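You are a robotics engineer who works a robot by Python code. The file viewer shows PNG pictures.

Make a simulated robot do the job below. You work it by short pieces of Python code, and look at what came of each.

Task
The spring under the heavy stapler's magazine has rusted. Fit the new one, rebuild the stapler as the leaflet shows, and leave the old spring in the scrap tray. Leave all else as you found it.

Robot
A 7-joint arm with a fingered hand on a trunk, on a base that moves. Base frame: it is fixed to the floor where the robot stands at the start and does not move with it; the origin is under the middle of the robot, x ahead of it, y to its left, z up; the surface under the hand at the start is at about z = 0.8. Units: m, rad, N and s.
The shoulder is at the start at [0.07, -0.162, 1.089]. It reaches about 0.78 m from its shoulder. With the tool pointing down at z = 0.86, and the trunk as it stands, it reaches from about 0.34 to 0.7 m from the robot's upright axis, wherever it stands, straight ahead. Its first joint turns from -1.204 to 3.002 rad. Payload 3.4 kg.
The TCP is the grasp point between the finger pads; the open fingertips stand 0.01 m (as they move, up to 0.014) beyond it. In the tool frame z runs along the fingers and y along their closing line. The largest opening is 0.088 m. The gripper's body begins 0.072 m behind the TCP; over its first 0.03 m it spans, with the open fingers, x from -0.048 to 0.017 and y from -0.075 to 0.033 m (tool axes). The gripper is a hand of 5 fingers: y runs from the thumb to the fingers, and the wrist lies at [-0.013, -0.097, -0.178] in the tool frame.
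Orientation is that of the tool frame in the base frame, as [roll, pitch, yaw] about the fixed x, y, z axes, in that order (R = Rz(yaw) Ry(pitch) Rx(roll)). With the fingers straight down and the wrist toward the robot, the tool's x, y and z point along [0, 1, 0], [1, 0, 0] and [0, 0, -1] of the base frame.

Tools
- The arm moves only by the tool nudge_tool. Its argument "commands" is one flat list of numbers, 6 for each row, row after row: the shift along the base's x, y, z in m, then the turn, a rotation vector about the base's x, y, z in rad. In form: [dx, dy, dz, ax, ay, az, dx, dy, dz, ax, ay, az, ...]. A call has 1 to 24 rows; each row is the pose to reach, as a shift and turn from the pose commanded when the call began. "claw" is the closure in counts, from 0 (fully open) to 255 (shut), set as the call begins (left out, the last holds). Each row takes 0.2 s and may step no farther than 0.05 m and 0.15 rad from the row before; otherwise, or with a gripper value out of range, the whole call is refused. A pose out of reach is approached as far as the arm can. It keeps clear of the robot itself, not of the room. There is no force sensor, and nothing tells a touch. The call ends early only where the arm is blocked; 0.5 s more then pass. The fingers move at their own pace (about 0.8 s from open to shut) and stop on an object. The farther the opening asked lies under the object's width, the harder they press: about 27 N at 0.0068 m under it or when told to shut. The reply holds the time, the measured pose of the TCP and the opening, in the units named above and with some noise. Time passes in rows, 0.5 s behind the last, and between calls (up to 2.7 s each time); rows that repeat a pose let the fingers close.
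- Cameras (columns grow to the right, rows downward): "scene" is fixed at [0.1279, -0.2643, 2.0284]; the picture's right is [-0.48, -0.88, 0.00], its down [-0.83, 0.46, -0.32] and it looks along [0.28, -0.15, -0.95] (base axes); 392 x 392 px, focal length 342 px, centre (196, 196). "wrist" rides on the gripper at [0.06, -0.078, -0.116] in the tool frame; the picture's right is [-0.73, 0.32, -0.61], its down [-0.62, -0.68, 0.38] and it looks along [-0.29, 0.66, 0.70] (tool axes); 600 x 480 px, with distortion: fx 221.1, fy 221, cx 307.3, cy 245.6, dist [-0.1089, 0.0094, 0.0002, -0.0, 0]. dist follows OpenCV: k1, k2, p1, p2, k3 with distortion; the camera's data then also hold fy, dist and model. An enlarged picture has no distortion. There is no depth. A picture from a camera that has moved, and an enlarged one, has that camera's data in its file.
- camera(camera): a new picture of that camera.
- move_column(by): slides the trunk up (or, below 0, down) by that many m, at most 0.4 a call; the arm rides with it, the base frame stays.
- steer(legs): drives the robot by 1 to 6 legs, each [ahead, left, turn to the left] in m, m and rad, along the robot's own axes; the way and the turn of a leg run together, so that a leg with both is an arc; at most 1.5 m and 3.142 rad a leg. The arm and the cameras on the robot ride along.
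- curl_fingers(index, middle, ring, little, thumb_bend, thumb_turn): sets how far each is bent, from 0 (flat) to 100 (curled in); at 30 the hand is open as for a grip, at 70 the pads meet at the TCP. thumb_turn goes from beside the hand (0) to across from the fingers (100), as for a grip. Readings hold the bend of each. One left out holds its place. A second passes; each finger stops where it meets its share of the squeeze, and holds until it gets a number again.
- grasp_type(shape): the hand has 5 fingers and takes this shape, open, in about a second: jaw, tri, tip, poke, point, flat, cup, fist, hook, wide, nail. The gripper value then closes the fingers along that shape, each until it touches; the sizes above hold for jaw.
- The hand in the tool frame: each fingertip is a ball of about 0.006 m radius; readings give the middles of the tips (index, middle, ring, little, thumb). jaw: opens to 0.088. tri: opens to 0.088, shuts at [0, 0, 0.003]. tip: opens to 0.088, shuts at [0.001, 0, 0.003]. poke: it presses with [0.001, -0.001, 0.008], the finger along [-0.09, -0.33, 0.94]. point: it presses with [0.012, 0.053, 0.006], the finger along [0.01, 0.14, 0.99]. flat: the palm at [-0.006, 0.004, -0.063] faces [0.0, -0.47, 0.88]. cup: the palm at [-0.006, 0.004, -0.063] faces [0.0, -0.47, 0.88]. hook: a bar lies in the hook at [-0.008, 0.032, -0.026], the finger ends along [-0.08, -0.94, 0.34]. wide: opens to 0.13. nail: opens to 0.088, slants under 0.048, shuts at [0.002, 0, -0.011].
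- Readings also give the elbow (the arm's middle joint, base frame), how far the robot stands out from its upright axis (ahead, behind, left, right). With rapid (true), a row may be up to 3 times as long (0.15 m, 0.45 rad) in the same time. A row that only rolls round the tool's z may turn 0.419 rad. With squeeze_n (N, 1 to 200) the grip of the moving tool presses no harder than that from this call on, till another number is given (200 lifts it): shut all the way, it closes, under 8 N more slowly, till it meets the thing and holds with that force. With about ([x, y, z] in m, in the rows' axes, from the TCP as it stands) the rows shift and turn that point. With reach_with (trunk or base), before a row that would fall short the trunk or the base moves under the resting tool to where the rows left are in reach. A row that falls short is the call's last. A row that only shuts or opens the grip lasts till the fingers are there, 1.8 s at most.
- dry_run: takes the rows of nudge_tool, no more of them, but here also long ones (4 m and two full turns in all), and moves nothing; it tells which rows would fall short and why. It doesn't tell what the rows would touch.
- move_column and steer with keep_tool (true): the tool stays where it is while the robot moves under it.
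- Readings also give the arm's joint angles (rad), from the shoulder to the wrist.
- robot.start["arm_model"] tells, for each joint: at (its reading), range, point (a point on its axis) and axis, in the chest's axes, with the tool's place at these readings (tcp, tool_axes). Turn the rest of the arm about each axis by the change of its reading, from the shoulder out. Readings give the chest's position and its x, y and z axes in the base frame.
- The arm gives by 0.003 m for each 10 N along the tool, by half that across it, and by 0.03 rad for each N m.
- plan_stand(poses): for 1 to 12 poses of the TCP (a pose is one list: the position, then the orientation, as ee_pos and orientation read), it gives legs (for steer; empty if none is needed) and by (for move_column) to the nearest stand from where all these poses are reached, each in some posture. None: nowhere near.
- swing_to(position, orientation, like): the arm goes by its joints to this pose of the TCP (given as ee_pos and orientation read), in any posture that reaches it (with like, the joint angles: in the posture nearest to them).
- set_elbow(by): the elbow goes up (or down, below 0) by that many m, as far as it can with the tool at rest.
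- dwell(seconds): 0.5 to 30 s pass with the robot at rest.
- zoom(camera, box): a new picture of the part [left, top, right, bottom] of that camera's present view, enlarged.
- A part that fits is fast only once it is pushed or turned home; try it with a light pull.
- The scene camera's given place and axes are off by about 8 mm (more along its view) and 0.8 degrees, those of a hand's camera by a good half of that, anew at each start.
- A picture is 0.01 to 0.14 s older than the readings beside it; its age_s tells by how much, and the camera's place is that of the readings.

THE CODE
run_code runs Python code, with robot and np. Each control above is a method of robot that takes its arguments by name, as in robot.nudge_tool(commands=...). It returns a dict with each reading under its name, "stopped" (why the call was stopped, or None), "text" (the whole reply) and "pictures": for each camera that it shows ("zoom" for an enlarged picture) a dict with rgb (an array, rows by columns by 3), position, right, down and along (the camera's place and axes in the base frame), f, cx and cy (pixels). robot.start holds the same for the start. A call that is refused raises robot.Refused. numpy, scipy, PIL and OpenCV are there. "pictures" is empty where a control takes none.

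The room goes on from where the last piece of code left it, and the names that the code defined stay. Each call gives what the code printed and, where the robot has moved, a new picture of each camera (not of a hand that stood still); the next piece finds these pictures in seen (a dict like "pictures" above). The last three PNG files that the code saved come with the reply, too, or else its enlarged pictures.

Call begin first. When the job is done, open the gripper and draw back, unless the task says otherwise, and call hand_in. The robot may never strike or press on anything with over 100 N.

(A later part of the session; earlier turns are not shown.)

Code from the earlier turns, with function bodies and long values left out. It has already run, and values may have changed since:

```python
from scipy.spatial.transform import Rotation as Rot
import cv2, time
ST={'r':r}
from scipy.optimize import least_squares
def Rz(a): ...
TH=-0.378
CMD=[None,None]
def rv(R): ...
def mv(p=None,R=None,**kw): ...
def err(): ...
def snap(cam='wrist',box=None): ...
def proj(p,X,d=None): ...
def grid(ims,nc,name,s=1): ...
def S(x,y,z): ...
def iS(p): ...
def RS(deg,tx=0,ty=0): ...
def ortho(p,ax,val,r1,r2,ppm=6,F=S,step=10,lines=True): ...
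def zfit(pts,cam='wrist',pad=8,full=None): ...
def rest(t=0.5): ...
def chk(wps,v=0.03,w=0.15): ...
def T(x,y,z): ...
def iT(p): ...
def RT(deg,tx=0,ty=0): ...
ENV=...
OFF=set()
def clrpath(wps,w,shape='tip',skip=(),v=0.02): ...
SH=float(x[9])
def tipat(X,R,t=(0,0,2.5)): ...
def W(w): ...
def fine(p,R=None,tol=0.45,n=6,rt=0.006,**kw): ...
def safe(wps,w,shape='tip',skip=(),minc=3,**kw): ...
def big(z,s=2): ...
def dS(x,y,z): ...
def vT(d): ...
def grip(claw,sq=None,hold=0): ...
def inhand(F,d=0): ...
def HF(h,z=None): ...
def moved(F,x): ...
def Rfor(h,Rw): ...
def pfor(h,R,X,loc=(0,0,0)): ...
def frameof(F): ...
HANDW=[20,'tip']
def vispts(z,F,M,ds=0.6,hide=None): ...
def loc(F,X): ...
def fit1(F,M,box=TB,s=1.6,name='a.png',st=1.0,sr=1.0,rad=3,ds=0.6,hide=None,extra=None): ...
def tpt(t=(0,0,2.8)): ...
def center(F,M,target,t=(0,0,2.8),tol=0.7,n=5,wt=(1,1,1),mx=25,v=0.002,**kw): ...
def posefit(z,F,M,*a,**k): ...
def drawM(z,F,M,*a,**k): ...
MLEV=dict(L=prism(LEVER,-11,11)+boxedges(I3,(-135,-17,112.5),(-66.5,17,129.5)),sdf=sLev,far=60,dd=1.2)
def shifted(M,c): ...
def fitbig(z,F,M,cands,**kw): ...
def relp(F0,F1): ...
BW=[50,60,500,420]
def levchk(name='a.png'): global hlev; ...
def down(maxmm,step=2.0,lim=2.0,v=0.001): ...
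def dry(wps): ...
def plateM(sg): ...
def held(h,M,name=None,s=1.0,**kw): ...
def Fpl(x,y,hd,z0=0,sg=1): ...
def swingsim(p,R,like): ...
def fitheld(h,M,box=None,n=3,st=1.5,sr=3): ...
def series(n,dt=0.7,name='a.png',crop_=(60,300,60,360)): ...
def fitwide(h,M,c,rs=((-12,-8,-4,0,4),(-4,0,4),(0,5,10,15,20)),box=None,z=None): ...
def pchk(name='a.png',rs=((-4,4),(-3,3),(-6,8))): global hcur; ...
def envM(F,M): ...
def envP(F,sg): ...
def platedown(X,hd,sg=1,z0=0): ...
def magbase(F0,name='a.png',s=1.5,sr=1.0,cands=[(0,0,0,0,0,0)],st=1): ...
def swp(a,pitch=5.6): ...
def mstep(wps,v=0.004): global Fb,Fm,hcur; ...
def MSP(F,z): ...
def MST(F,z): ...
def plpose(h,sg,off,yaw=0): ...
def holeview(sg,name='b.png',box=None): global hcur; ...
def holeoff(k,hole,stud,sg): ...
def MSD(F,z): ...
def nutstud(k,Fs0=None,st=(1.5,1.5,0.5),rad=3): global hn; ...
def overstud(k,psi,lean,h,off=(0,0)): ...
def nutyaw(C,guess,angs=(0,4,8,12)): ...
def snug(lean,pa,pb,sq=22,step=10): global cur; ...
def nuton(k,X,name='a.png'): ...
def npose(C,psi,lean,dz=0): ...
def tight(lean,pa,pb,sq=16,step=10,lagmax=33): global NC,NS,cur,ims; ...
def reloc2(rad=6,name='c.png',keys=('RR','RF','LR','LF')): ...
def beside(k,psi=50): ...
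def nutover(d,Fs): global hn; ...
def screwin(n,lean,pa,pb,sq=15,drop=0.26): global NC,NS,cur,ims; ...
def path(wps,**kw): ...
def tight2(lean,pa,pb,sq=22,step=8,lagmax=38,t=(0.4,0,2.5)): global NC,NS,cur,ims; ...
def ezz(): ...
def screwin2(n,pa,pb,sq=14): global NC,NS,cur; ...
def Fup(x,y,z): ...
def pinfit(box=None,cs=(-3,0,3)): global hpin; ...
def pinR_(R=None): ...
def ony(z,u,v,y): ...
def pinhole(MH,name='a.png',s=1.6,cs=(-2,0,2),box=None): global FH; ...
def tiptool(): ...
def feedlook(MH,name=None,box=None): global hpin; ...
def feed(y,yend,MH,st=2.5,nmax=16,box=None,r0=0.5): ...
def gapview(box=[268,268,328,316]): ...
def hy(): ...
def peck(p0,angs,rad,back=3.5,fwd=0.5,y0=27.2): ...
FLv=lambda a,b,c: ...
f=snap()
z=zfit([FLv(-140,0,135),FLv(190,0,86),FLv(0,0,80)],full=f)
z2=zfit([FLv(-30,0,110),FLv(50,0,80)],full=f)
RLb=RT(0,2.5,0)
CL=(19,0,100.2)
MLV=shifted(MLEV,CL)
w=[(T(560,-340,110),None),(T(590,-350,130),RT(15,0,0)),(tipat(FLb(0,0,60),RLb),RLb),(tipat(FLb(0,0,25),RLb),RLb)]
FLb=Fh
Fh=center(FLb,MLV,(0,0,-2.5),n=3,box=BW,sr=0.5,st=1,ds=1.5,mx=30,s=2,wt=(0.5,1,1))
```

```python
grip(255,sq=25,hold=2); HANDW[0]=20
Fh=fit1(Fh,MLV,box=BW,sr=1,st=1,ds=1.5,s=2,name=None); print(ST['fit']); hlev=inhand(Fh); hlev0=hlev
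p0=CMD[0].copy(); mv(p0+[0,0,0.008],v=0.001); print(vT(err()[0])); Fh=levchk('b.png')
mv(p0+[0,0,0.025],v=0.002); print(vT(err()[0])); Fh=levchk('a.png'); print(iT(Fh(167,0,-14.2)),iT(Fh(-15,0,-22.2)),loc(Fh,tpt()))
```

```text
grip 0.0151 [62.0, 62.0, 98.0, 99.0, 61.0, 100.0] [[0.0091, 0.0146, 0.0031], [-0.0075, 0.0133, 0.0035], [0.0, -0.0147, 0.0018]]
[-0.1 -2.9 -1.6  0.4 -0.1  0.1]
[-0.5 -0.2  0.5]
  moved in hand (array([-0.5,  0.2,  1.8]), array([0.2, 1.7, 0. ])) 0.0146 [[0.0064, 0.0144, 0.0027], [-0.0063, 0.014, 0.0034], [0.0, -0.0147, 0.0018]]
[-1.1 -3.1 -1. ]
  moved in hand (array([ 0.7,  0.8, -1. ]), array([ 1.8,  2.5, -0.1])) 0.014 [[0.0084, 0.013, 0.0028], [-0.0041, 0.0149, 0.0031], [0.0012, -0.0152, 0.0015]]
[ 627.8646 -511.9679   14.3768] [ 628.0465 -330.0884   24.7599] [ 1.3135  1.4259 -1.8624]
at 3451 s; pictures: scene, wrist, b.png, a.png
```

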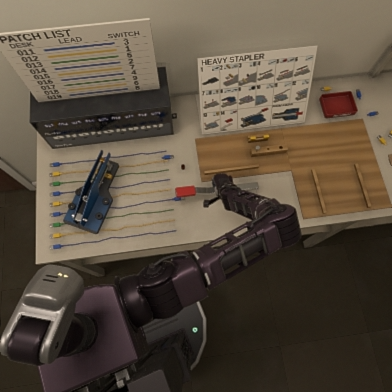

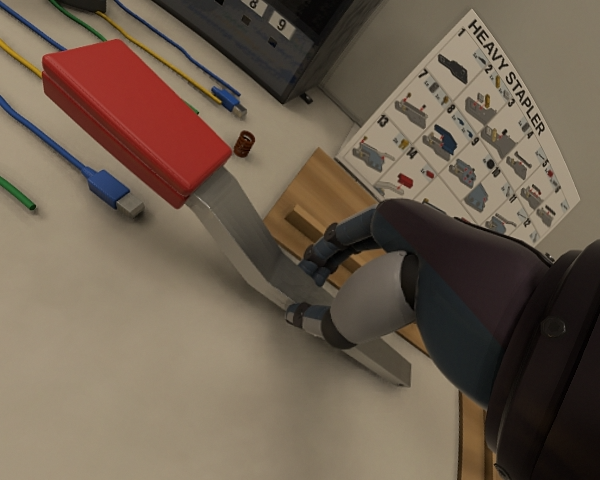

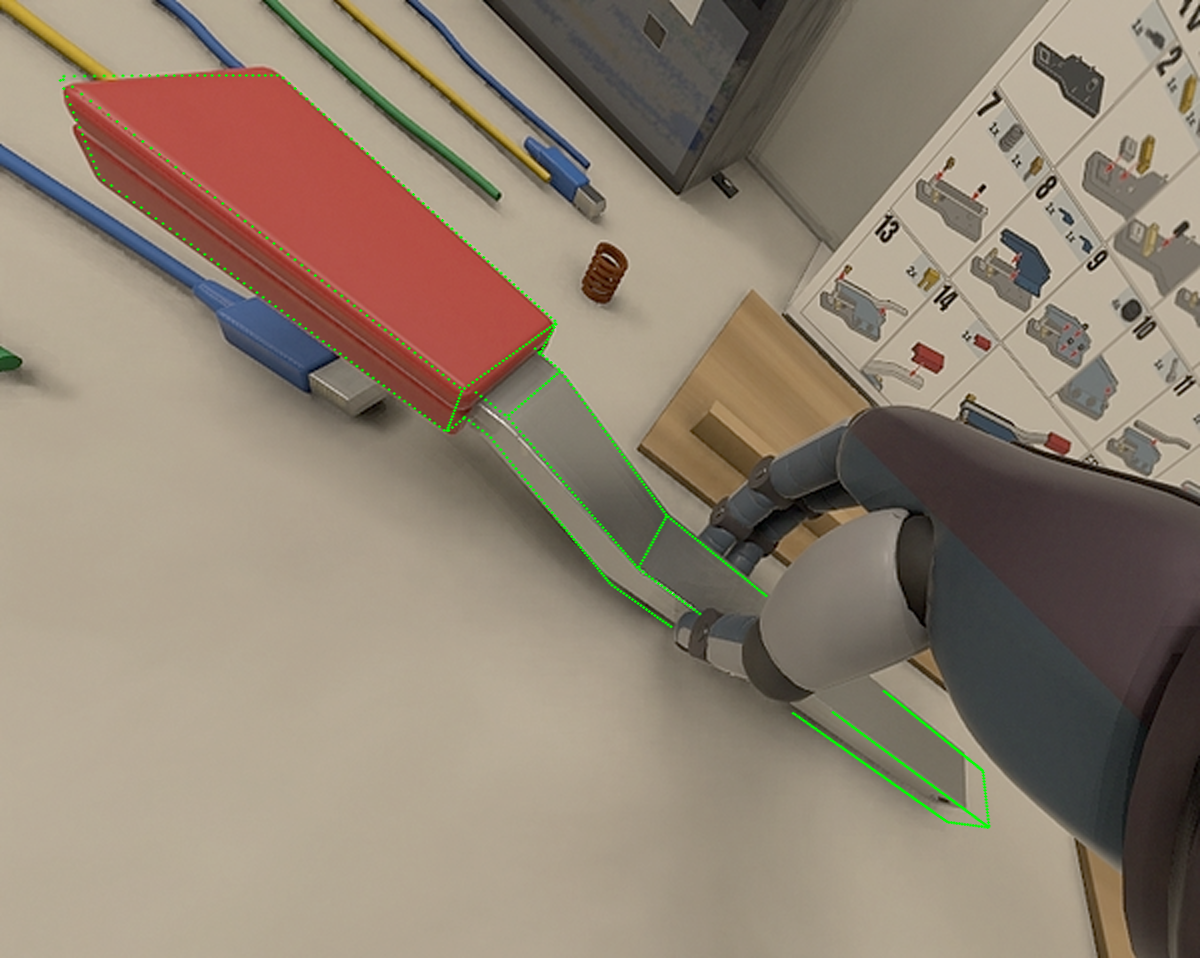

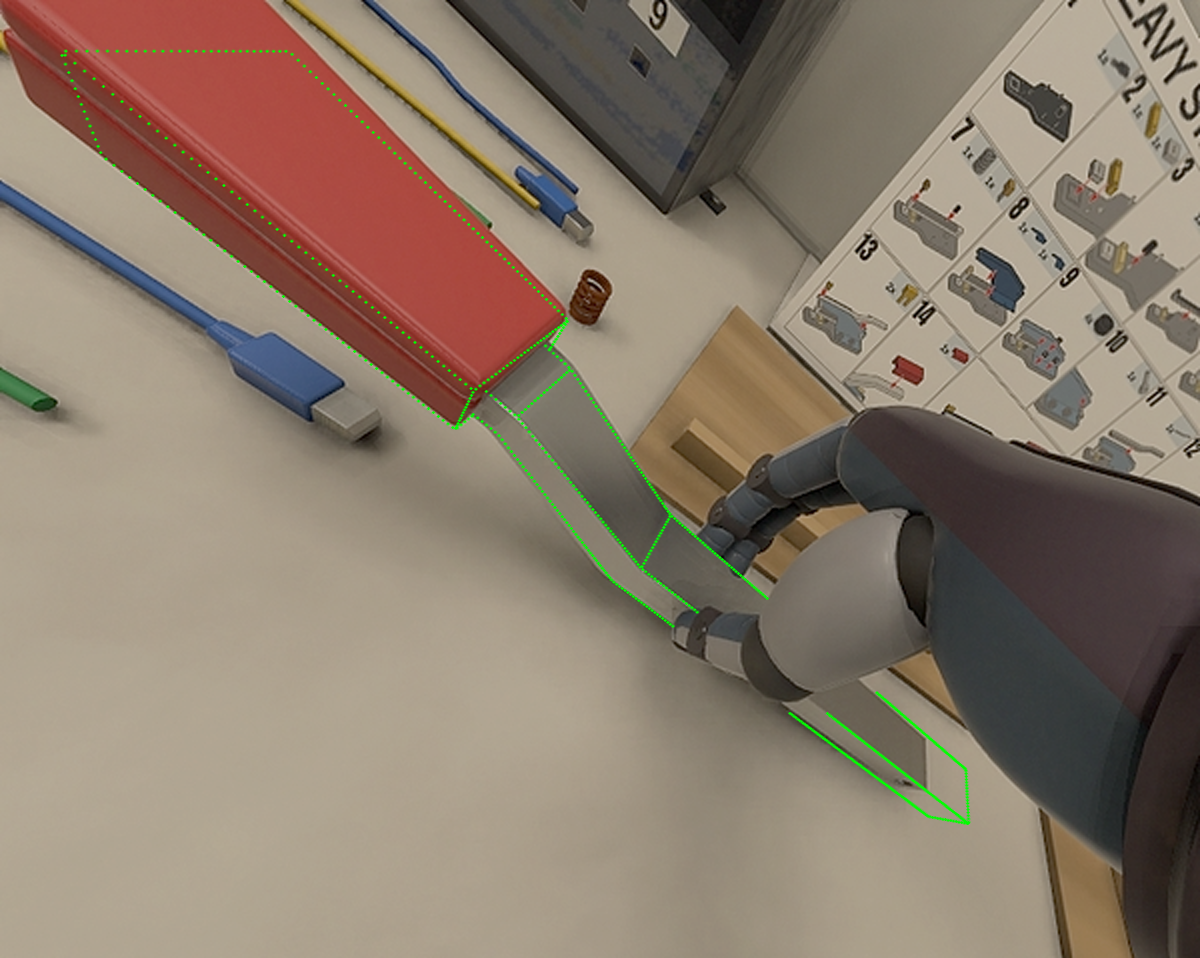

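```python
mv(p0+[0,0,0.0005],v=0.0015); print(vT(err()[0])); grip(W(36),hold=2); HANDW[0]=36
Fh=fit1(FLb,MLV,box=BW,sr=0.5,st=1.5,ds=1.5,s=2,name=None,rad=4); print(ST['fit'],loc(Fh,tpt())); FLb=Fh
Fh=center(FLb,MLV,(13,0,-3),n=3,box=BW,sr=0.5,st=1,ds=1.5,mx=30,s=2,wt=(0.5,1,1))
print(iT(tpt()), iT(Fh(0,0,0)), relp(lambda a,b,c:T(633+b,-348-a,21.5+c),Fh))
```

```text
[-0.2 -2.6  0.7]
grip 0.0376 [54.0, 54.0, 95.0, 97.0, 51.0, 100.0] [[0.0069, 0.0242, 0.0032], [-0.0069, 0.0241, 0.0034], [0.0004, -0.0247, 0.0019]]
[-0.2 -3.5 -3.2  0.5  0.3  0.2] [1.5796 3.1375 3.4283]
  c 0 [1.7 5.  5.5] [-0.1 -1.8 -2.1  0.5  0.3  0.2]
  c 1 [11.  -3.3 -8.5] [-0.5  1.1  0.7 -0.   0.   0.1]
  c 2 [12.8 -1.  -3.2] [ 1.2  2.2  2.  -0.4 -0.   0.1]
[ 626.4226 -362.0539   15.1606] [ 627.4361 -349.3484   18.8099] (array([ 1.3, -5.6, -2.7]), array([-1.5,  2.2,  0.3]))
at 3459 s; pictures: scene, wrist, a.png
```

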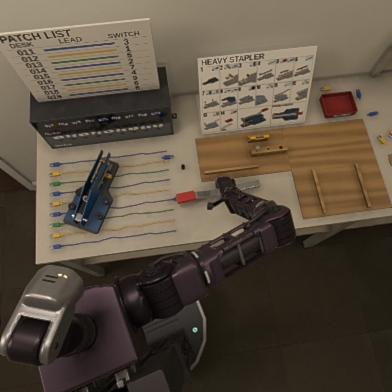

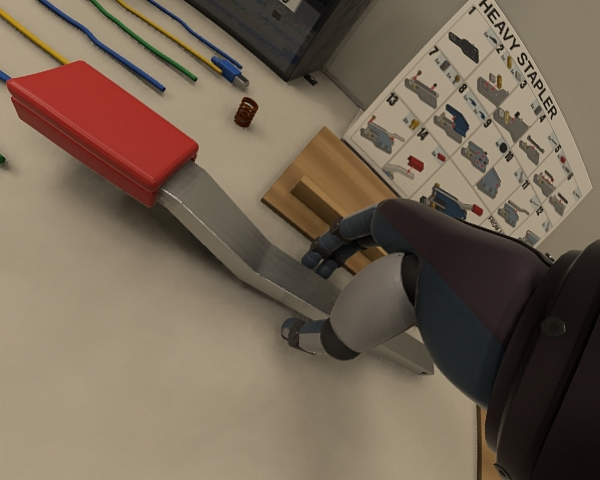

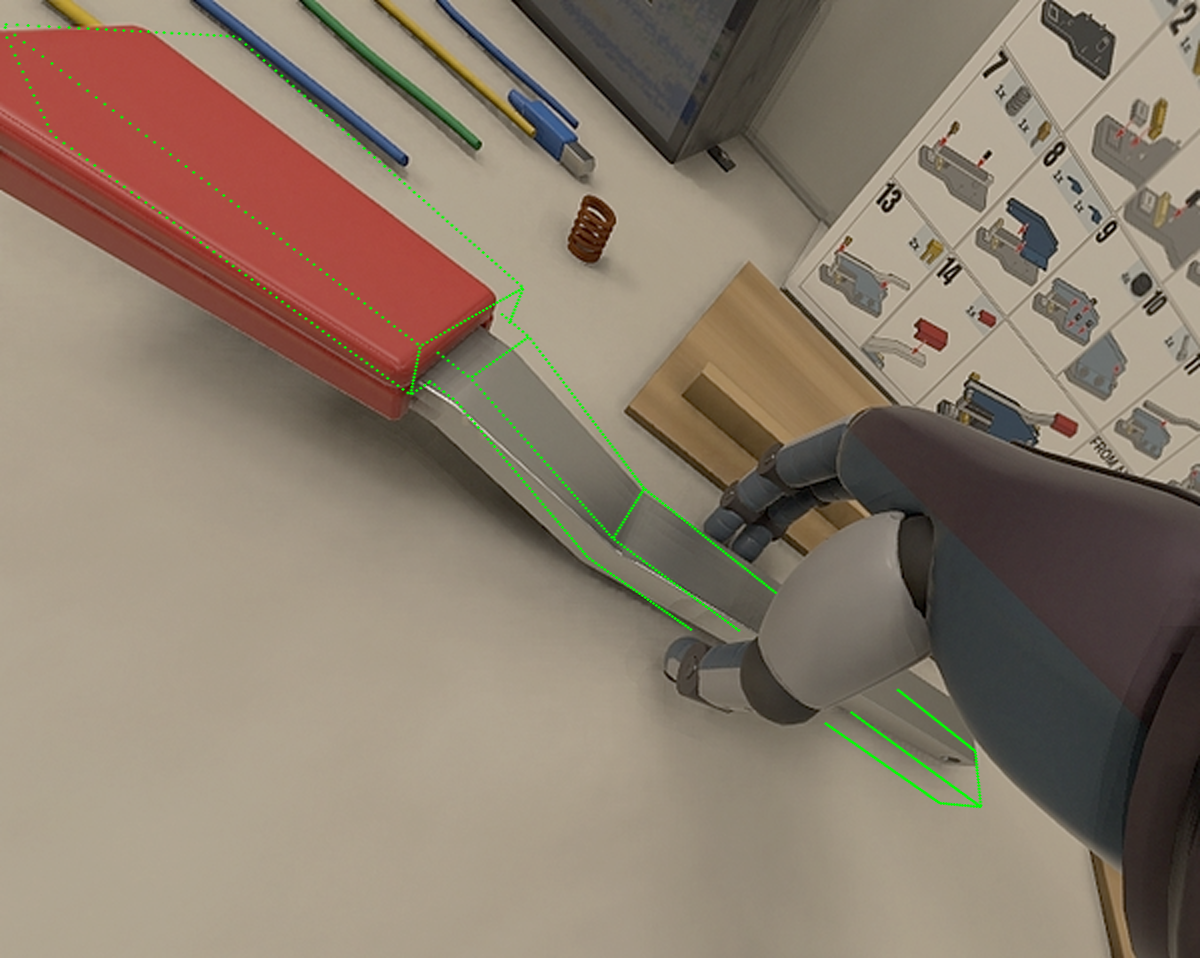

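```python
mv(CMD[0]+[0,0,0.02],v=0.003); rest()
BW2=[0,40,500,440]
z=snap('wrist',BW2); ST['z']=z
FL0=moved(lambda a,b,c:T(629+b,-348-a,21.5+c),[0,0,0,0,2.5,0])
def yawed(F,deg,dx=0,dy=0,dz=0):
    o=F(0,0,0); Q=Rz(np.radians(deg)); d=np.array([dx,dy,dz])@frameof(F)[1]
    return lambda a,b,c:o+d+Q@(F(a,b,c)-o)
def escore(z,Fh,M,hide=None):
    g=cv2.GaussianBlur(np.sqrt(z['rgb'].astype(np.float32)),(0,0),1.0); gx=cv2.Sobel(g,cv2.CV_32F,1,0);gy=cv2.Sobel(g,cv2.CV_32F,0,1)
    P,Tn=vispts(z,Fh,M,1.0,hide); o,E=frameof(Fh); uv=proj(z,o+P@E); t=proj(z,o+(P+Tn*.1)@E)-uv;t/=np.linalg.norm(t,axis=1)[:,None];q=uv.astype(np.float32)
    return np.sqrt(np.linalg.norm(cv2.remap(gx,q[:,:1],q[:,1:],1)[:,0]*-t[:,1:]+cv2.remap(gy,q[:,:1],q[:,1:],1)[:,0]*t[:,:1],axis=1)).mean()
Fh=fitbig(z,FL0,MLV,[[0,dy,0,0,0,rz] for dy in (-3,0,3) for rz in (3,5,7,9)],st=1.5,sr=0.7,rad=2,ds=1.5); print(relp(FL0,Fh),loc(Fh,tpt()),iT(Fh(0,0,0)))
zb=big(z,2); drawM(zb,Fh,MLV); grid([zb['rgb']],1,'a.png')
```

```text
(array([ 1.4, -1.7, -1.2]), array([1.3, 0.8, 7.1])) [10.3752 -1.153  14.6407] [ 627.2697 -349.3105   20.2764]
at 3461 s; pictures: scene, wrist, a.png
```

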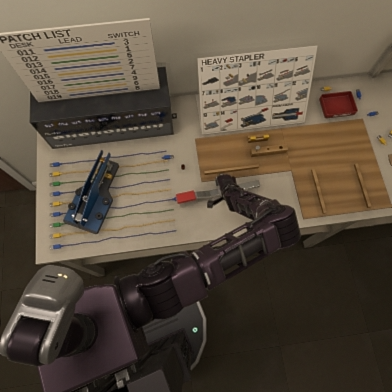

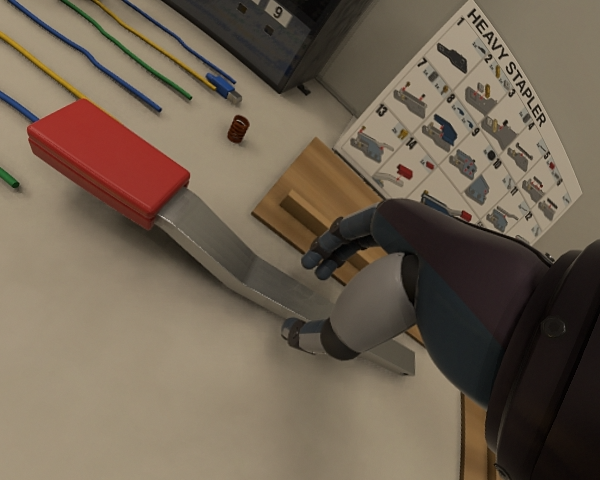

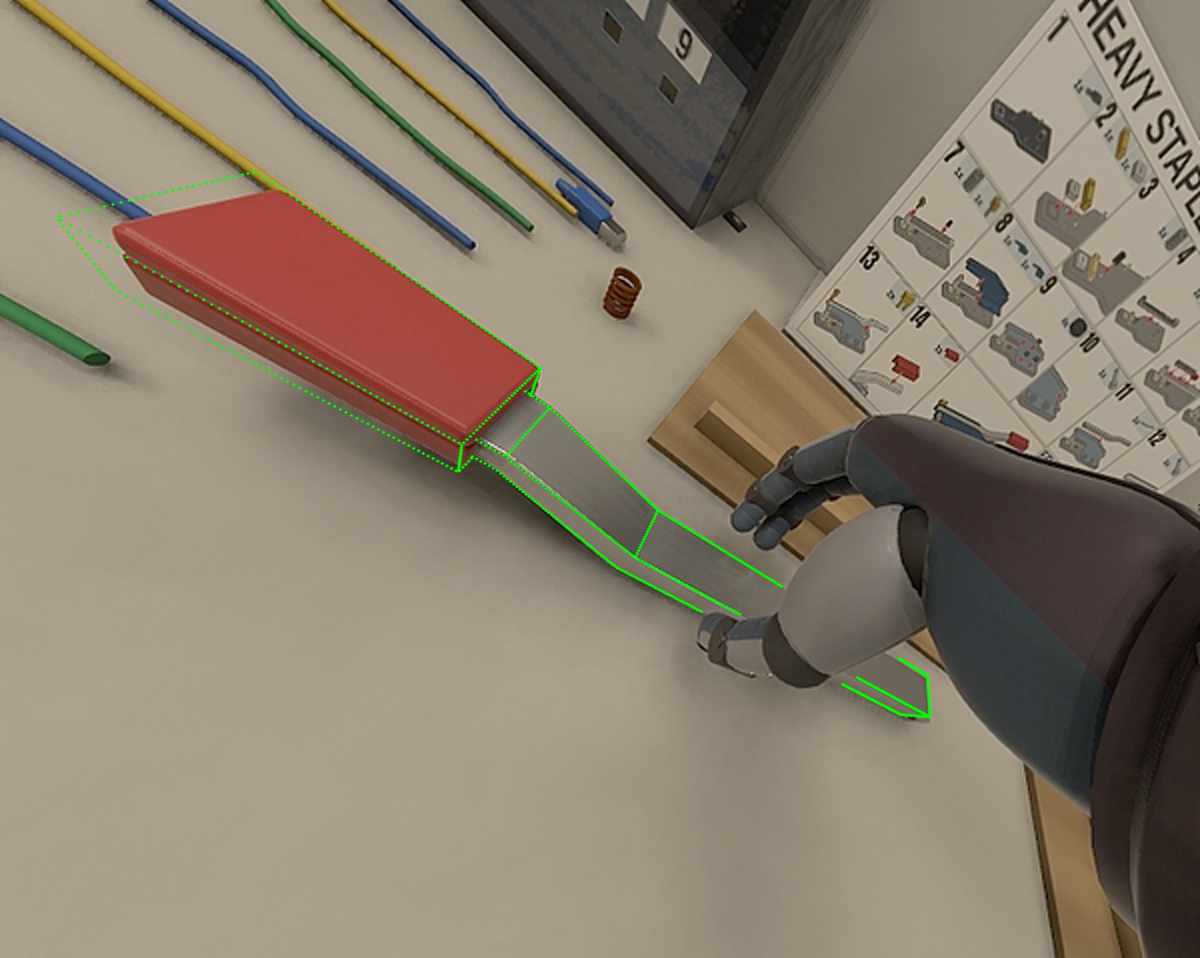

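```python
from scipy.spatial import ConvexHull
_sph=np.array([v for v in np.random.RandomState(0).randn(80,3)]); _sph/=np.linalg.norm(_sph,axis=1)[:,None]
def rbox(lo,hi,r):
    C=np.array([[a,b,c] for a in(lo[0]+r,hi[0]-r) for b in(lo[1]+r,hi[1]-r) for c in(lo[2]+r,hi[2]-r)])
    P=(C[:,None]+_sph[None]*r).reshape(-1,3); return P[ConvexHull(P).vertices]
RGR=rbox((-135,-17,112.5),(-66.5,17,129.5),1.2)
def redpts(z):
    im=cv2.GaussianBlur(z['rgb'].astype(np.float32),(0,0),0.7); m=((im[...,0]>1.9*im[...,1])&(im[...,0]>1.9*im[...,2])&(im[...,0]>35)).astype(np.uint8)
    n,lab,st,_=cv2.connectedComponentsWithStats(m); k=1+st[1:,4].argmax(); m=(lab==k).astype(np.uint8)
    c=max(cv2.findContours(m,0,cv2.CHAIN_APPROX_NONE)[0],key=len)[:,0].astype(float); h=cv2.convexHull(c.astype(np.float32))
    d=np.array([cv2.pointPolygonTest(h,(float(a),float(b)),True) for a,b in c]); H,Wd=m.shape
    ok=(d<1.5)&(c[:,0]>2)&(c[:,1]>2)&(c[:,0]<Wd-3)&(c[:,1]<H-3); return c[ok][::3]
def redfit(z,F,pts=None,uv=None,st=2,sr=(3,3,6),c=None):
    C=redpts(z); P=RGR-(CL if c is None else c)
    def res(x):
        o,E=frameof(moved(F,x)); q=proj(z,o+P@E); eq=ConvexHull(q).equations; d=(C@eq[:,:2].T+eq[:,2]).max(1)+0.3
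        r=np.r_[d/np.sqrt(len(C))*6,x[:3]/st,x[3:]/np.array(sr)]
        if pts is not None: r=np.r_[r,(proj(z,o+(np.array(pts,float)-CL)@E)-np.array(uv)).ravel()/1.0]
        return r
    s=least_squares(res,np.zeros(6),loss='soft_l1',diff_step=None); print('  red',s.x.round(1),round(float(np.sqrt((s.fun[:len(C)]**2).sum())/6),2)); return moved(F,s.x)
def levfit(F,box=BW2,name='a.png',hide=None,st=2,sr=(3,3,6),z=None):
    z=z or snap('wrist',box); ST['z']=z; F0=F(z) if F.__code__.co_argcount==1 else F
    F1=redfit(z,F0,st=st,sr=sr); Fh,xh=posefit(z,F1,MLV,0.8,0.6,rad=1.2,ds=1.5,hide=hide); print('  edges',xh.round(1),'total',relp(F0,Fh))
    zb=big(z,2); drawM(zb,Fh,MLV,hide=hide); ST['zb']=zb
    if name: grid([zb['rgb']],1,name)
    return Fh
Fh=levfit(moved(FL0,[0,0,0,0,0,6]),sr=(1,0.5,4)); print(relp(FL0,Fh),loc(Fh,tpt()),iT(Fh(0,0,0)))
```

```text
red [ 0.2 -0.1 -4.1 -0.2 -0.1  0.1] 0.4
  edges [ 0.6 -0.8  0.4 -0.9 -0.2 -0.1] total (array([ 0.8, -0.8, -3.7]), array([-1.2, -0.3, -0. ]))
(array([ 0.9, -0.7, -3.7]), array([-1.1, -0.3,  6. ])) [11.0386 -2.6555 16.8782] [ 628.251  -348.7235   17.7975]
at 3461 s; pictures: a.png
```

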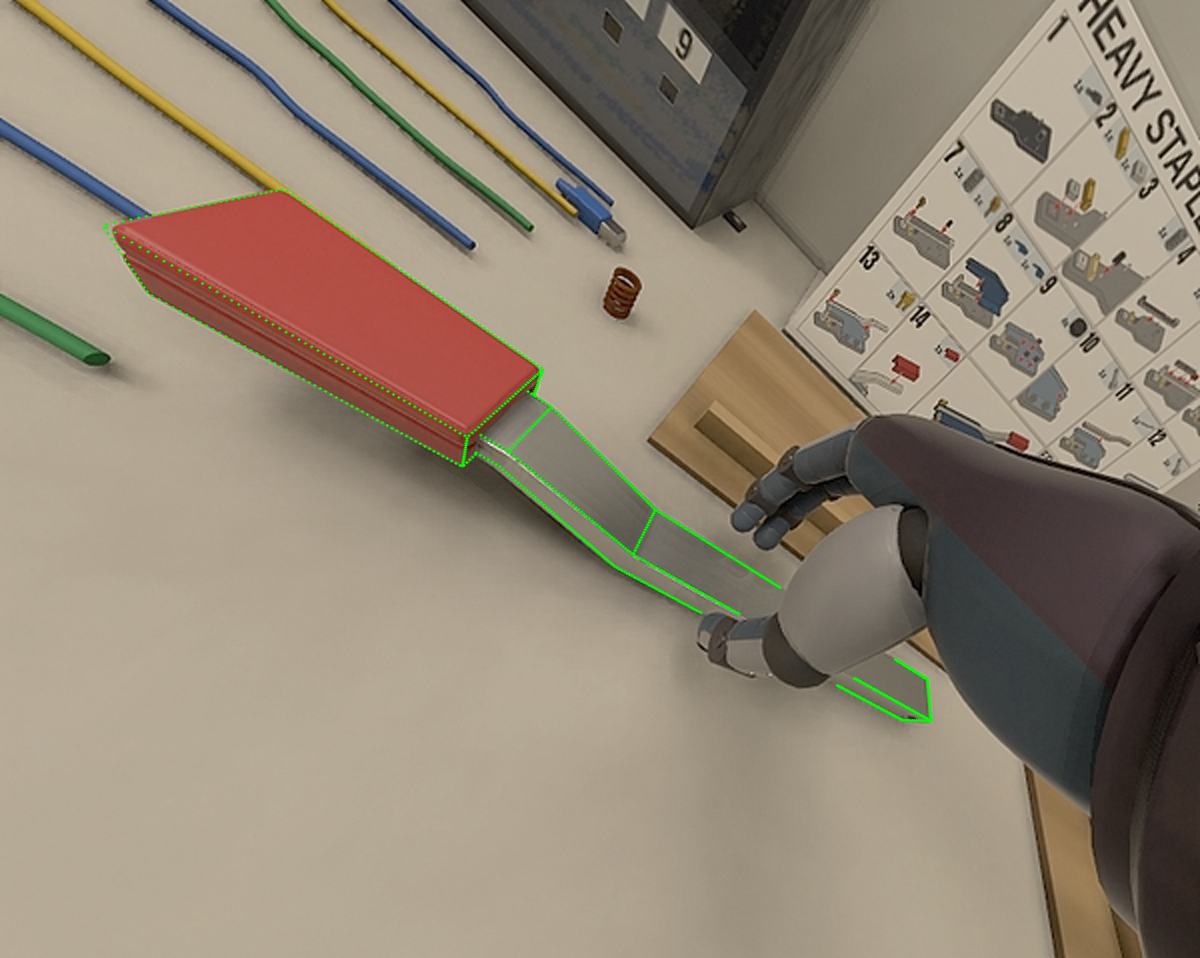

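```python
FLb=moved(yawed(lambda a,b,c:T(626.3+b,-347.8-a,21.5+c),6),[0,0,0,0,2.5,0])
RLb=Rz(np.radians(6))@RT(0,2.5,0)
fine(tipat(FLb(13,0,12),RLb),RLb,v=0.003,n=0); Fh=levfit(FLb,sr=(1,0.5,2),st=1.5,name=None); print(loc(Fh,tpt()),iT(tpt()))
fine(tipat(FLb(13,0,-3.2),RLb),RLb,v=0.002,n=0); rest(); Fh=levfit(FLb,sr=(1,0.5,2),st=1.5); print(loc(Fh,tpt()),iT(tpt()))
```

```text
red [ 1.3  2.2 -2.7 -0.1 -0.3 -0.2] 0.43
  edges [ 0.4 -0.1 -0.2 -1.1  0.   0.1] total (array([ 1.8,  2.1, -2.9]), array([-1.2, -0.3, -0.1]))
[13.4627 -2.9907 12.888 ] [ 627.2694 -363.3841   30.9275]
  red [ 2.7  2.6 -1.2 -0.2 -0.2 -0.2] 0.42
  edges [ 0.4 -0.  -0.2 -1.   0.   0.1] total (array([ 3.1,  2.6, -1.3]), array([-1.1, -0.2, -0.1]))
[12.8663 -3.6079 -2.062 ] [ 626.8302 -363.6343   17.5219]
at 3465 s; pictures: scene, wrist, a.png
```

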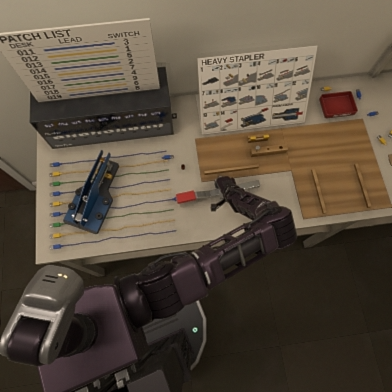

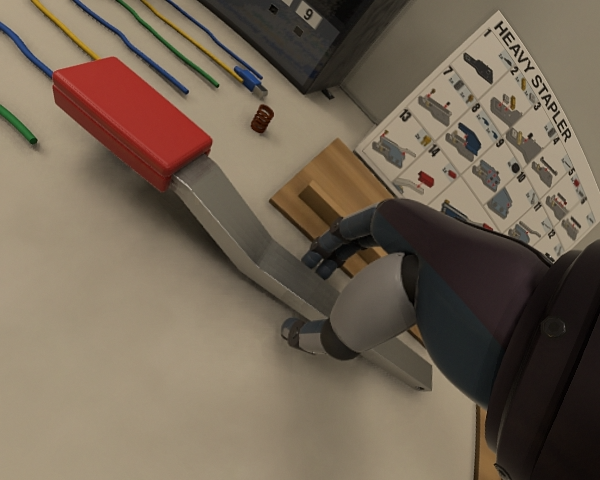

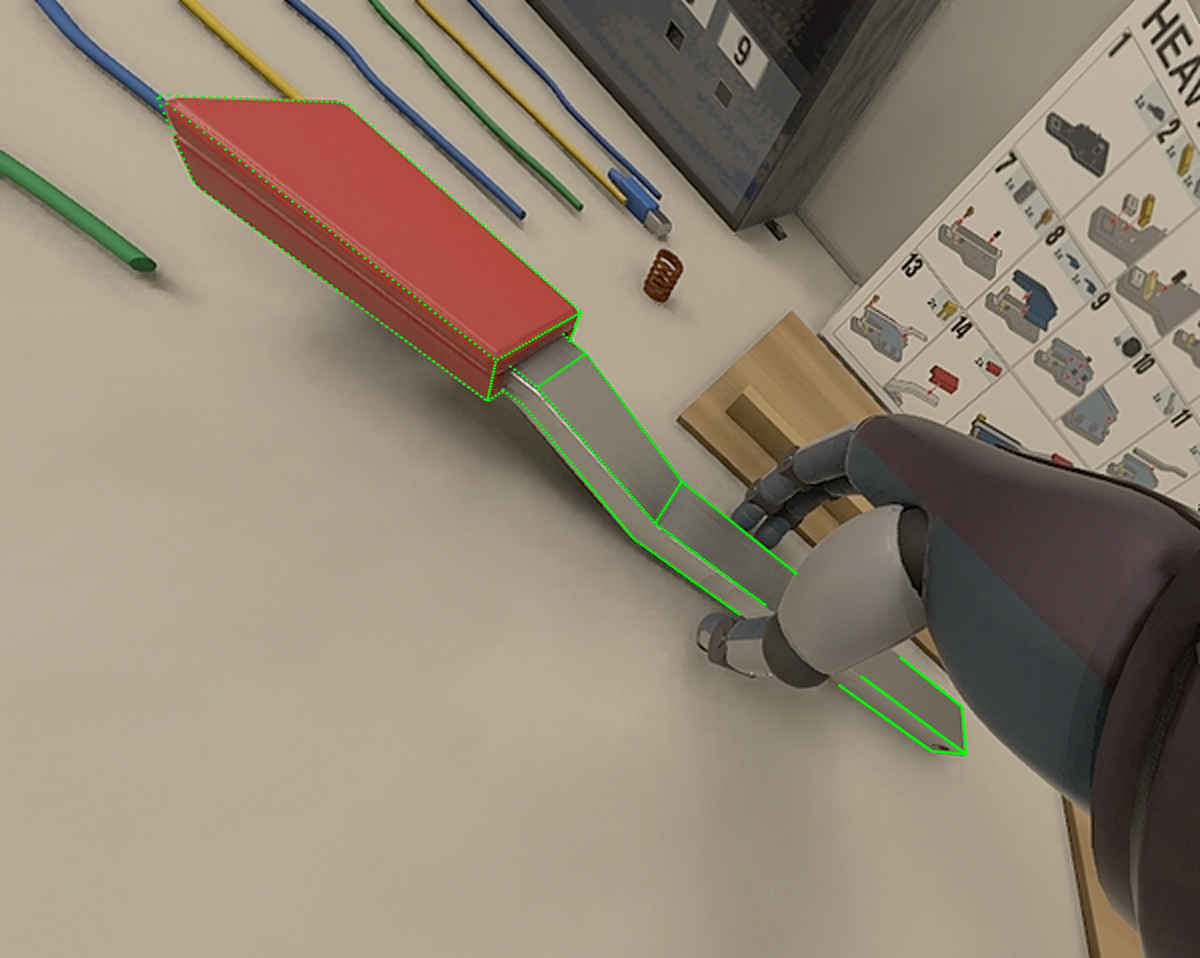

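```python
grip(255,sq=25,hold=2); HANDW[0]=20
Fh=levfit(Fh,name=None); hlev=inhand(Fh); hlev0=hlev; print(loc(Fh,tpt()))
def levchk(name='a.png',hide=None):
    global hlev
    Fh=levfit(lambda z:HF(hlev,z),name=name,hide=hide,sr=(3,4,3)); hlev=inhand(Fh); print('  since grip',relp(HF(hlev0),Fh),'tips at',loc(Fh,tpt()).round(1),ST['r']['grip_width'],[ST['r']['fingertips'][i] for i in (0,1,4)]); return Fh
p0=CMD[0].copy(); mv(p0+[0,0,0.008],v=0.001); print(vT(err()[0])); Fh=levchk(None)
mv(p0+[0,0,0.025],v=0.002); print(vT(err()[0])); Fh=levchk('a.png'); print(iT(Fh(167,0,-14.2)),iT(Fh(-15,0,-22.2)))
```

```text
grip 0.0178 [62.0, 63.0, 99.0, 100.0, 61.0, 100.0] [[0.006, 0.015, 0.0027], [-0.0079, 0.0153, 0.0019], [0.0007, -0.0139, 0.0021]]
  red [-0.4 -0.7 -1.5  4.3  0.4 -1. ] 0.42
  edges [ 0.7 -0.9  1.1 -0.8 -0.5 -0.2] total (array([ 0.3, -1.7, -0.4]), array([ 3.5, -0.1, -1.3]))
[12.7388 -1.7979 -1.4818]
[-1.2 -1.5  0.1]
  red [-1.3 -0.4 -1.5  1.6 -1.2  2. ] 0.47
  edges [ 0.6 -0.6  1.  -1.3 -0.5 -0. ] total (array([-0.7, -1.1, -0.5]), array([ 0.3, -1.7,  1.9]))
  since grip (array([-0.7, -1.1, -0.5]), array([ 0.3, -1.7,  1.9])) tips at [13.4 -1.2 -1.4] 0.0172 [[0.0064, 0.0135, 0.003], [-0.0056, 0.0138, 0.003], [0.0007, -0.0139, 0.0021]]
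[ 0.7 -1.2 -1.8]
  red [-0.5  0.2 -2.   0.2 -0.7  0.7] 0.76
  edges [ 1.  -0.6  1.2 -1.5 -0.4  0.1] total (array([ 0.4, -0.4, -0.8]), array([-1.3, -1.1,  0.8]))
  since grip (array([-0.2, -1.5, -1.3]), array([-1. , -2.8,  2.7])) tips at [12.9 -0.9 -0.8] 0.0156 [[0.0099, 0.0139, 0.0025], [-0.0087, 0.0146, 0.003], [0.0007, -0.0139, 0.0021]]
[ 646.9104 -514.3935   29.8449] [ 624.4129 -333.92     19.3002]
at 3471 s; pictures: scene, wrist, a.png
```

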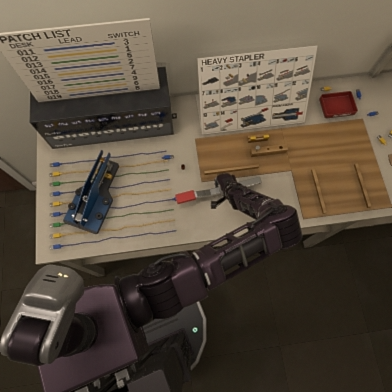

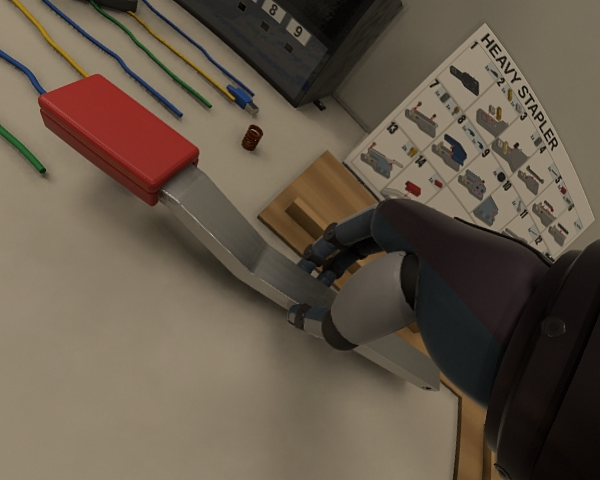

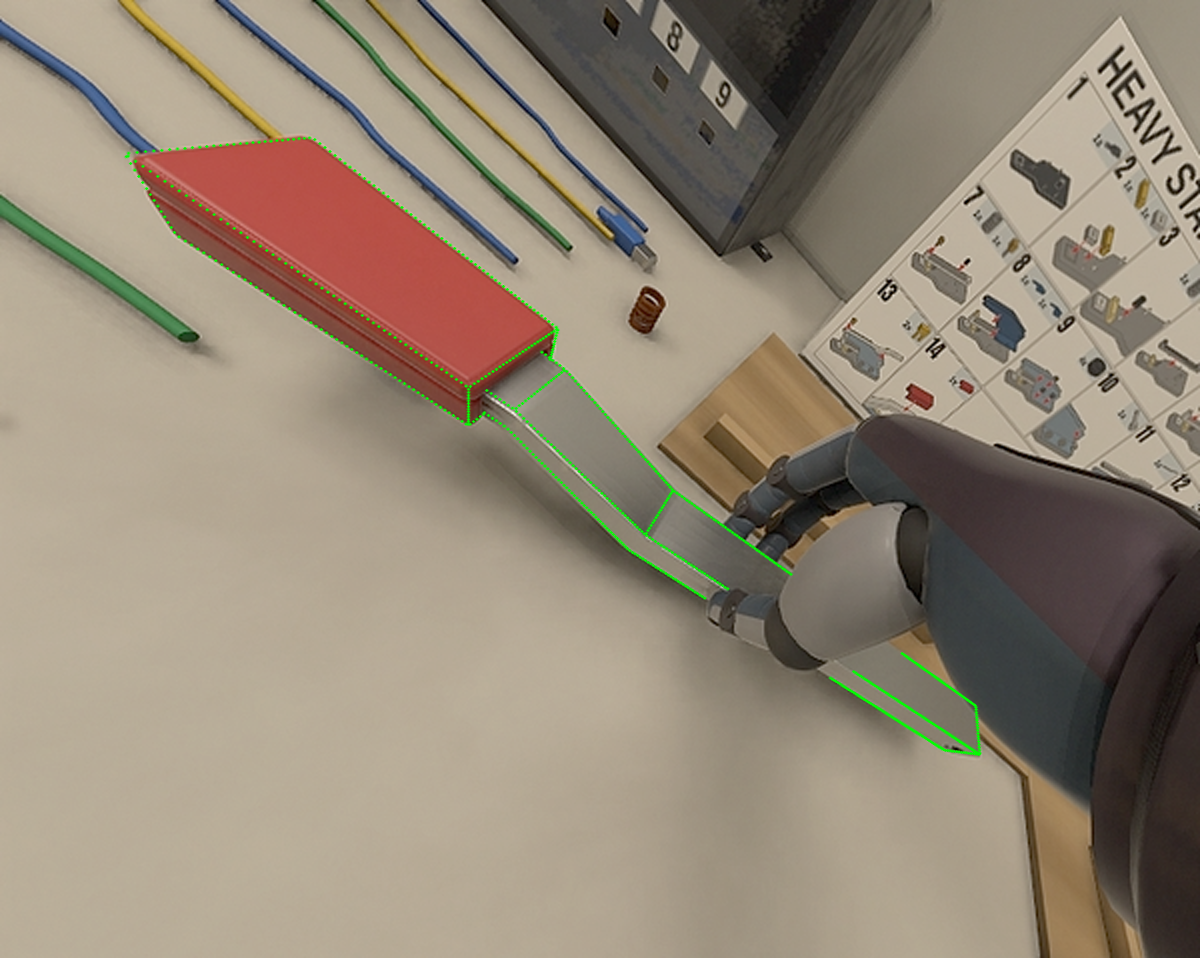

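```python
rest(2); Fh=levchk(None); print(iT(Fh(167,0,-14.2)),iT(Fh(-15,0,-22.2)))
RS_=Rfor(hlev,Rz(SH)); print(np.degrees(rv(RS_@RS(90).T)))
pS=pfor(hlev,RS_,S(-3,0,100.2)); 
def levclr(p,R,skip=('pkLev','lever')):
    F=lambda P:p+(hlev[0]+P@hlev[1])@R.T
    P=np.array([[x,y,z] for x in np.arange(-8,187,6.) for y in(-11,11) for z in (86,104)]+[[4,0,78]]+[[x,y,z] for x in (-135,-100,-66) for y in (-17,17) for z in (112.5,129.5)]+[[-35,y,99] for y in(-11,11)])-CL
    X=np.array([iS(a) for a in F(P)]); return sorted((round(float(f(X).min()),1),k) for k,f in ENV.items() if k not in OFF and k not in skip)[:2]
Rmid=Rot.from_rotvec(rv(RS_@CMD[1].T)*0.7).as_matrix()@CMD[1]
w=[(CMD[0]+[0,0,0.035],None),(T(630,-150,110),Rmid),(pS+dS(0,-90,55),RS_),(pS+dS(0,0,55),RS_)]; print(chk(w+[(pS,RS_)]),clrpath(w,20,'tri'))
p0,R0=CMD
for p,R in w:
    R=R0 if R is None else R
    print([levclr(p0+(p-p0)*t,Rot.from_rotvec(rv(R@R0.T)*t).as_matrix()@R0)[0] for t in (0.25,0.5,0.75,1)]); p0,R0=p,R
```

```text
red [ 0.2  1.8 -0.4  0.8 -0.8 -4.8] 0.45
  edges [ 0.8 -0.2  0.4 -1.3 -0.1  0.2] total (array([1. , 1.6, 0.1]), array([-0.6, -0.9, -4.6]))
  since grip (array([ 0.7,  0.1, -1.2]), array([-1.4, -3.8, -2. ])) tips at [12.  -1.5 -1.1] 0.0166 [[0.0035, 0.0147, 0.0031], [-0.0083, 0.0137, 0.0033], [0.0007, -0.0139, 0.0021]]
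[ 634.9493 -516.6287   32.3105] [ 627.0981 -335.1018   19.1063]
[2.6137 3.4965 3.3339]
(0.483, 0.996, array([ 0.97,  0.57, -1.38,  1.6 ,  1.05, -0.81,  0.15])) (26.8, 'wrist', 'plateR')
[(30.3, 'table'), (39.1, 'table'), (47.8, 'table'), (56.6, 'table')]
[(64.1, 'table'), (64.8, 'blocks'), (71.1, 'blocks'), (70.7, 'old')]
[(85.0, 'old'), (99.0, 'leaflet'), (99.0, 'leaflet'), (72.5, 'plateR')]
[(53.6, 'plateR'), (38.9, 'plateR'), (34.0, 'plateR'), (34.0, 'plateL')]
at 3473 s; pictures: scene, wrist, 4273_zoom.png
```

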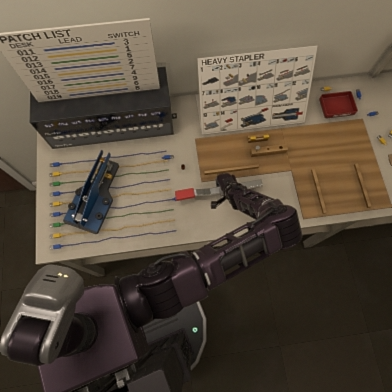

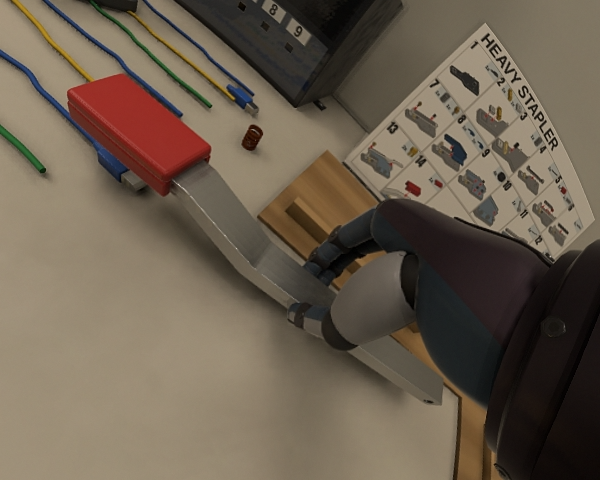

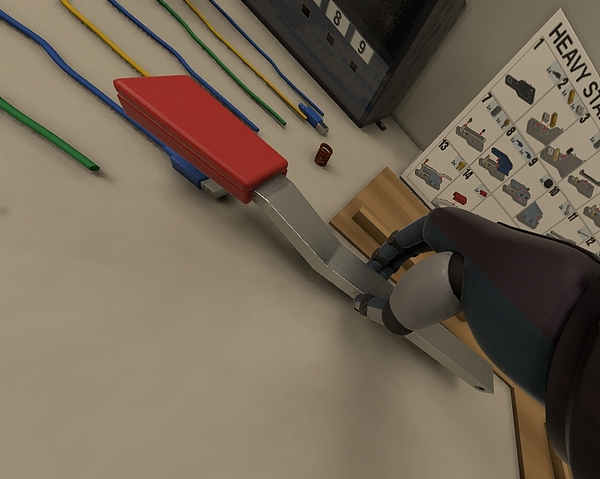

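```python
import io,contextlib
def watch(n=8,dt=0.5):
    global hlev
    for i in range(n):
        rest(dt)
        with contextlib.redirect_stdout(io.StringIO()): Fh=levchk(None)
        print(round(ST['r']['time'],1) if 'time' in ST['r'] else i,relp(HF(hlev0),Fh),loc(Fh,tpt()).round(1),ST['r']['bend'][:2],[ST['r']['fingertips'][i][1] for i in (0,1,4)])
    return Fh
Fh=watch(10)
```

```text
0 (array([ 0.6,  0.2, -1.3]), array([-1.4, -3.8, -2. ])) [12.1 -1.5 -1.1] [62.0, 63.0] [0.0147, 0.0137, -0.0139]
1 (array([ 0.6,  0.2, -1.4]), array([-1.5, -3.9, -1.9])) [12.1 -1.5 -1. ] [62.0, 63.0] [0.0147, 0.0137, -0.0139]
2 (array([ 0.9, -0.1, -1.4]), array([-1.8, -4. , -0.9])) [11.8 -1.5 -1. ] [62.0, 63.0] [0.0147, 0.0137, -0.0139]
3 (array([ 0.9, -0.1, -1.4]), array([-1.7, -4. , -0.8])) [11.9 -1.5 -1. ] [62.0, 63.0] [0.0147, 0.0137, -0.0139]
4 (array([ 1.5, -1.2, -1.8]), array([-1.6, -4. ,  3.1])) [11.2 -1.2 -0.5] [63.0, 63.0] [0.0142, 0.0142, -0.0144]
5 (array([ 1.6, -1.2, -1.7]), array([-1.6, -4. ,  3.1])) [11.1 -1.2 -0.6] [63.0, 63.0] [0.0142, 0.0142, -0.0144]
6 (array([ 1.6, -1.2, -1.7]), array([-1.7, -4. ,  3.1])) [11.1 -1.2 -0.6] [63.0, 63.0] [0.0142, 0.0142, -0.0144]
7 (array([ 1.5, -1.1, -1.7]), array([-1.8, -3.9,  2.9])) [11.1 -1.3 -0.6] [63.0, 63.0] [0.0142, 0.0142, -0.0146]
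8 (array([ 1.6, -1.1, -1.7]), array([-1.7, -3.9,  2.9])) [11.1 -1.3 -0.6] [63.0, 63.0] [0.0142, 0.0142, -0.0146]
9 (array([ 1.5, -1.1, -1.7]), array([-1.8, -4. ,  2.9])) [11.1 -1.3 -0.6] [63.0, 63.0] [0.0142, 0.0142, -0.0146]
at 3478 s; pictures: scene, wrist, 4290_zoom.png, 4292_zoom.png, 4294_zoom.png
```

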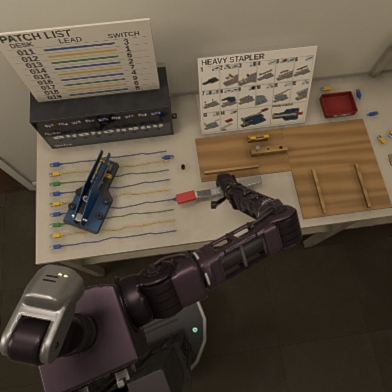

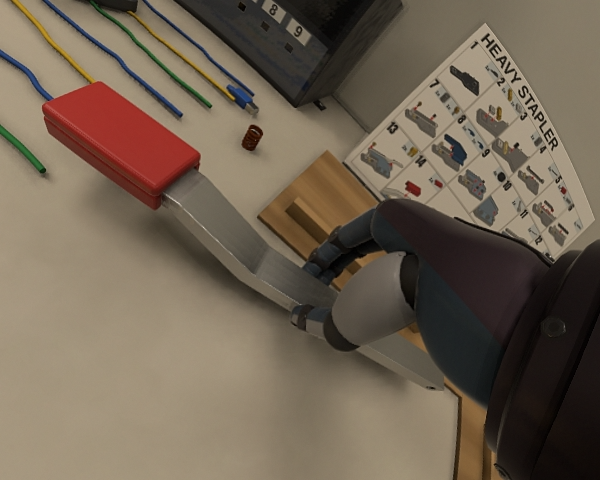

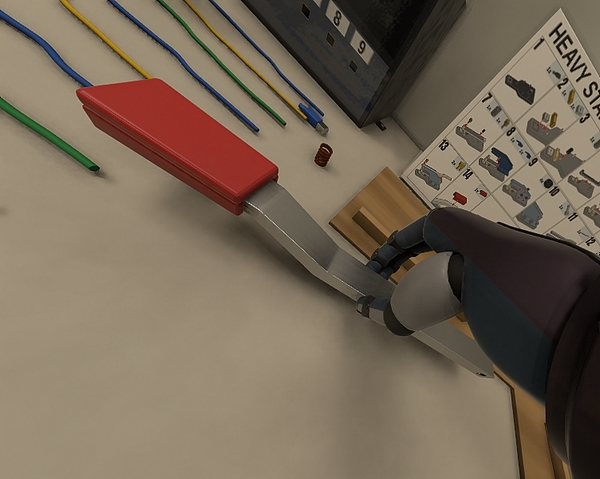

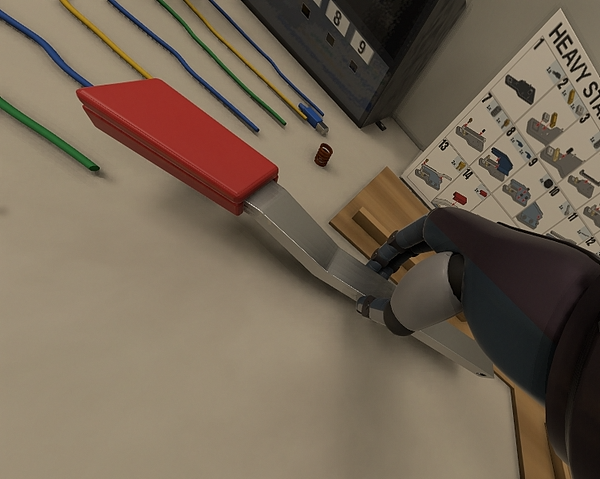

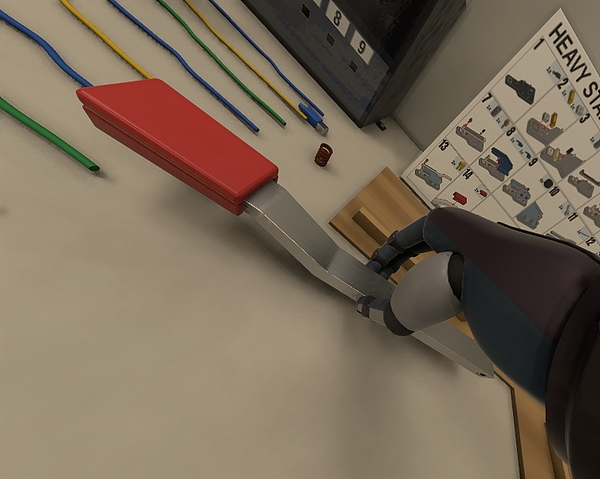

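```python
Fh=levchk(None); RLv=Rfor(hlev,Rz(TH-np.pi/2+np.radians(3))@Rot.from_rotvec([0,np.radians(2.5),0]).as_matrix())
pl=pfor(hlev,RLv,T(629,-348,20.5)); mv(pl+[0,0,0.008],RLv,v=0.003,w=0.02); Fh=levchk(None); print(iT(Fh(167,0,-14.2)),iT(Fh(-15,0,-22.2)))
down(9,3,1.8); Fh=levchk(None); print(iT(Fh(167,0,-14.2)),iT(Fh(-15,0,-22.2)))
grip(W(36),hold=2); HANDW[0]=36; Fh=levfit(Fh); print(loc(Fh,tpt()),iT(tpt()),relp(FL0,Fh))
```

```text
red [-0.8  0.7 -1.   1.2  0.4  0.1] 0.51
  edges [ 0.7 -0.6  1.  -1.1 -0.4 -0. ] total (array([-0.1,  0.1, -0.1]), array([0.1, 0. , 0. ]))
  since grip (array([ 1.5, -1. , -1.8]), array([-1.7, -3.9,  2.9])) tips at [11.2 -1.3 -0.5] 0.0163 [[0.0042, 0.0142, 0.0027], [-0.0079, 0.0142, 0.0028], [-0.0028, -0.0146, 0.0026]]
  red [-2.4 -0.  -0.6  1.   2.4  3. ] 0.49
  edges [ 0.5 -0.4  0.4 -1.  -0.2  0. ] total (array([-1.8, -0.4, -0.3]), array([0.1, 2.2, 3.1]))
  since grip (array([-0.3, -1.5, -2.1]), array([-1.8, -1.7,  5.9])) tips at [12.9 -1.7  0.2] 0.0152 [[0.0084, 0.0144, 0.0036], [-0.0071, 0.015, 0.0024], [-0.001, -0.0161, 0.0022]]
[ 644.7368 -510.7477   -1.8388] [ 625.6576 -329.7247    5.5536]
   down 3 lag -1.0 (start -1.1 ) z 26.3
   down 6 lag -1.1 (start -1.1 ) z 23.2
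   down 9 lag -2.0 (start -1.1 ) z 19.3
  red [-1.6  0.8 -0.7  1.3 -2.1 -2. ] 0.39
  edges [ 0.6 -0.5  0.5 -1.1 -0.2 -0. ] total (array([-1. ,  0.3, -0.2]), array([ 0.2, -2.3, -2.1]))
  since grip (array([-1.3, -1.3, -2.4]), array([-1.4, -4. ,  3.9])) tips at [14.  -1.5 -0.1] 0.0155 [[0.0084, 0.0144, 0.0036], [-0.0068, 0.0157, 0.0028], [0.0, -0.0146, 0.0013]]
[ 639.1218 -512.9583   -4.5275] [ 626.7041 -331.2063   -4.6266]
grip 0.0376 [54.0, 54.0, 96.0, 96.0, 50.0, 100.0] [[0.0072, 0.0244, 0.003], [-0.0068, 0.0237, 0.0029], [0.0, -0.0253, 0.0015]]
  red [-2.4  2.9  0.9 -0.4  0.4 -8.1] 0.37
  edges [ 1.  -0.9  1.3 -0.8 -0.4 -0.2] total (array([-1.5,  1.8,  2.2]), array([-1.1,  0. , -8.2]))
[14.6876 -1.5391 -0.4778] [ 626.6965 -360.1272   18.0961] (array([-2.3,  0.3, -2.4]), array([-0.9,  0. , -4.3]))
at 3484 s; pictures: scene, wrist, a.png
```

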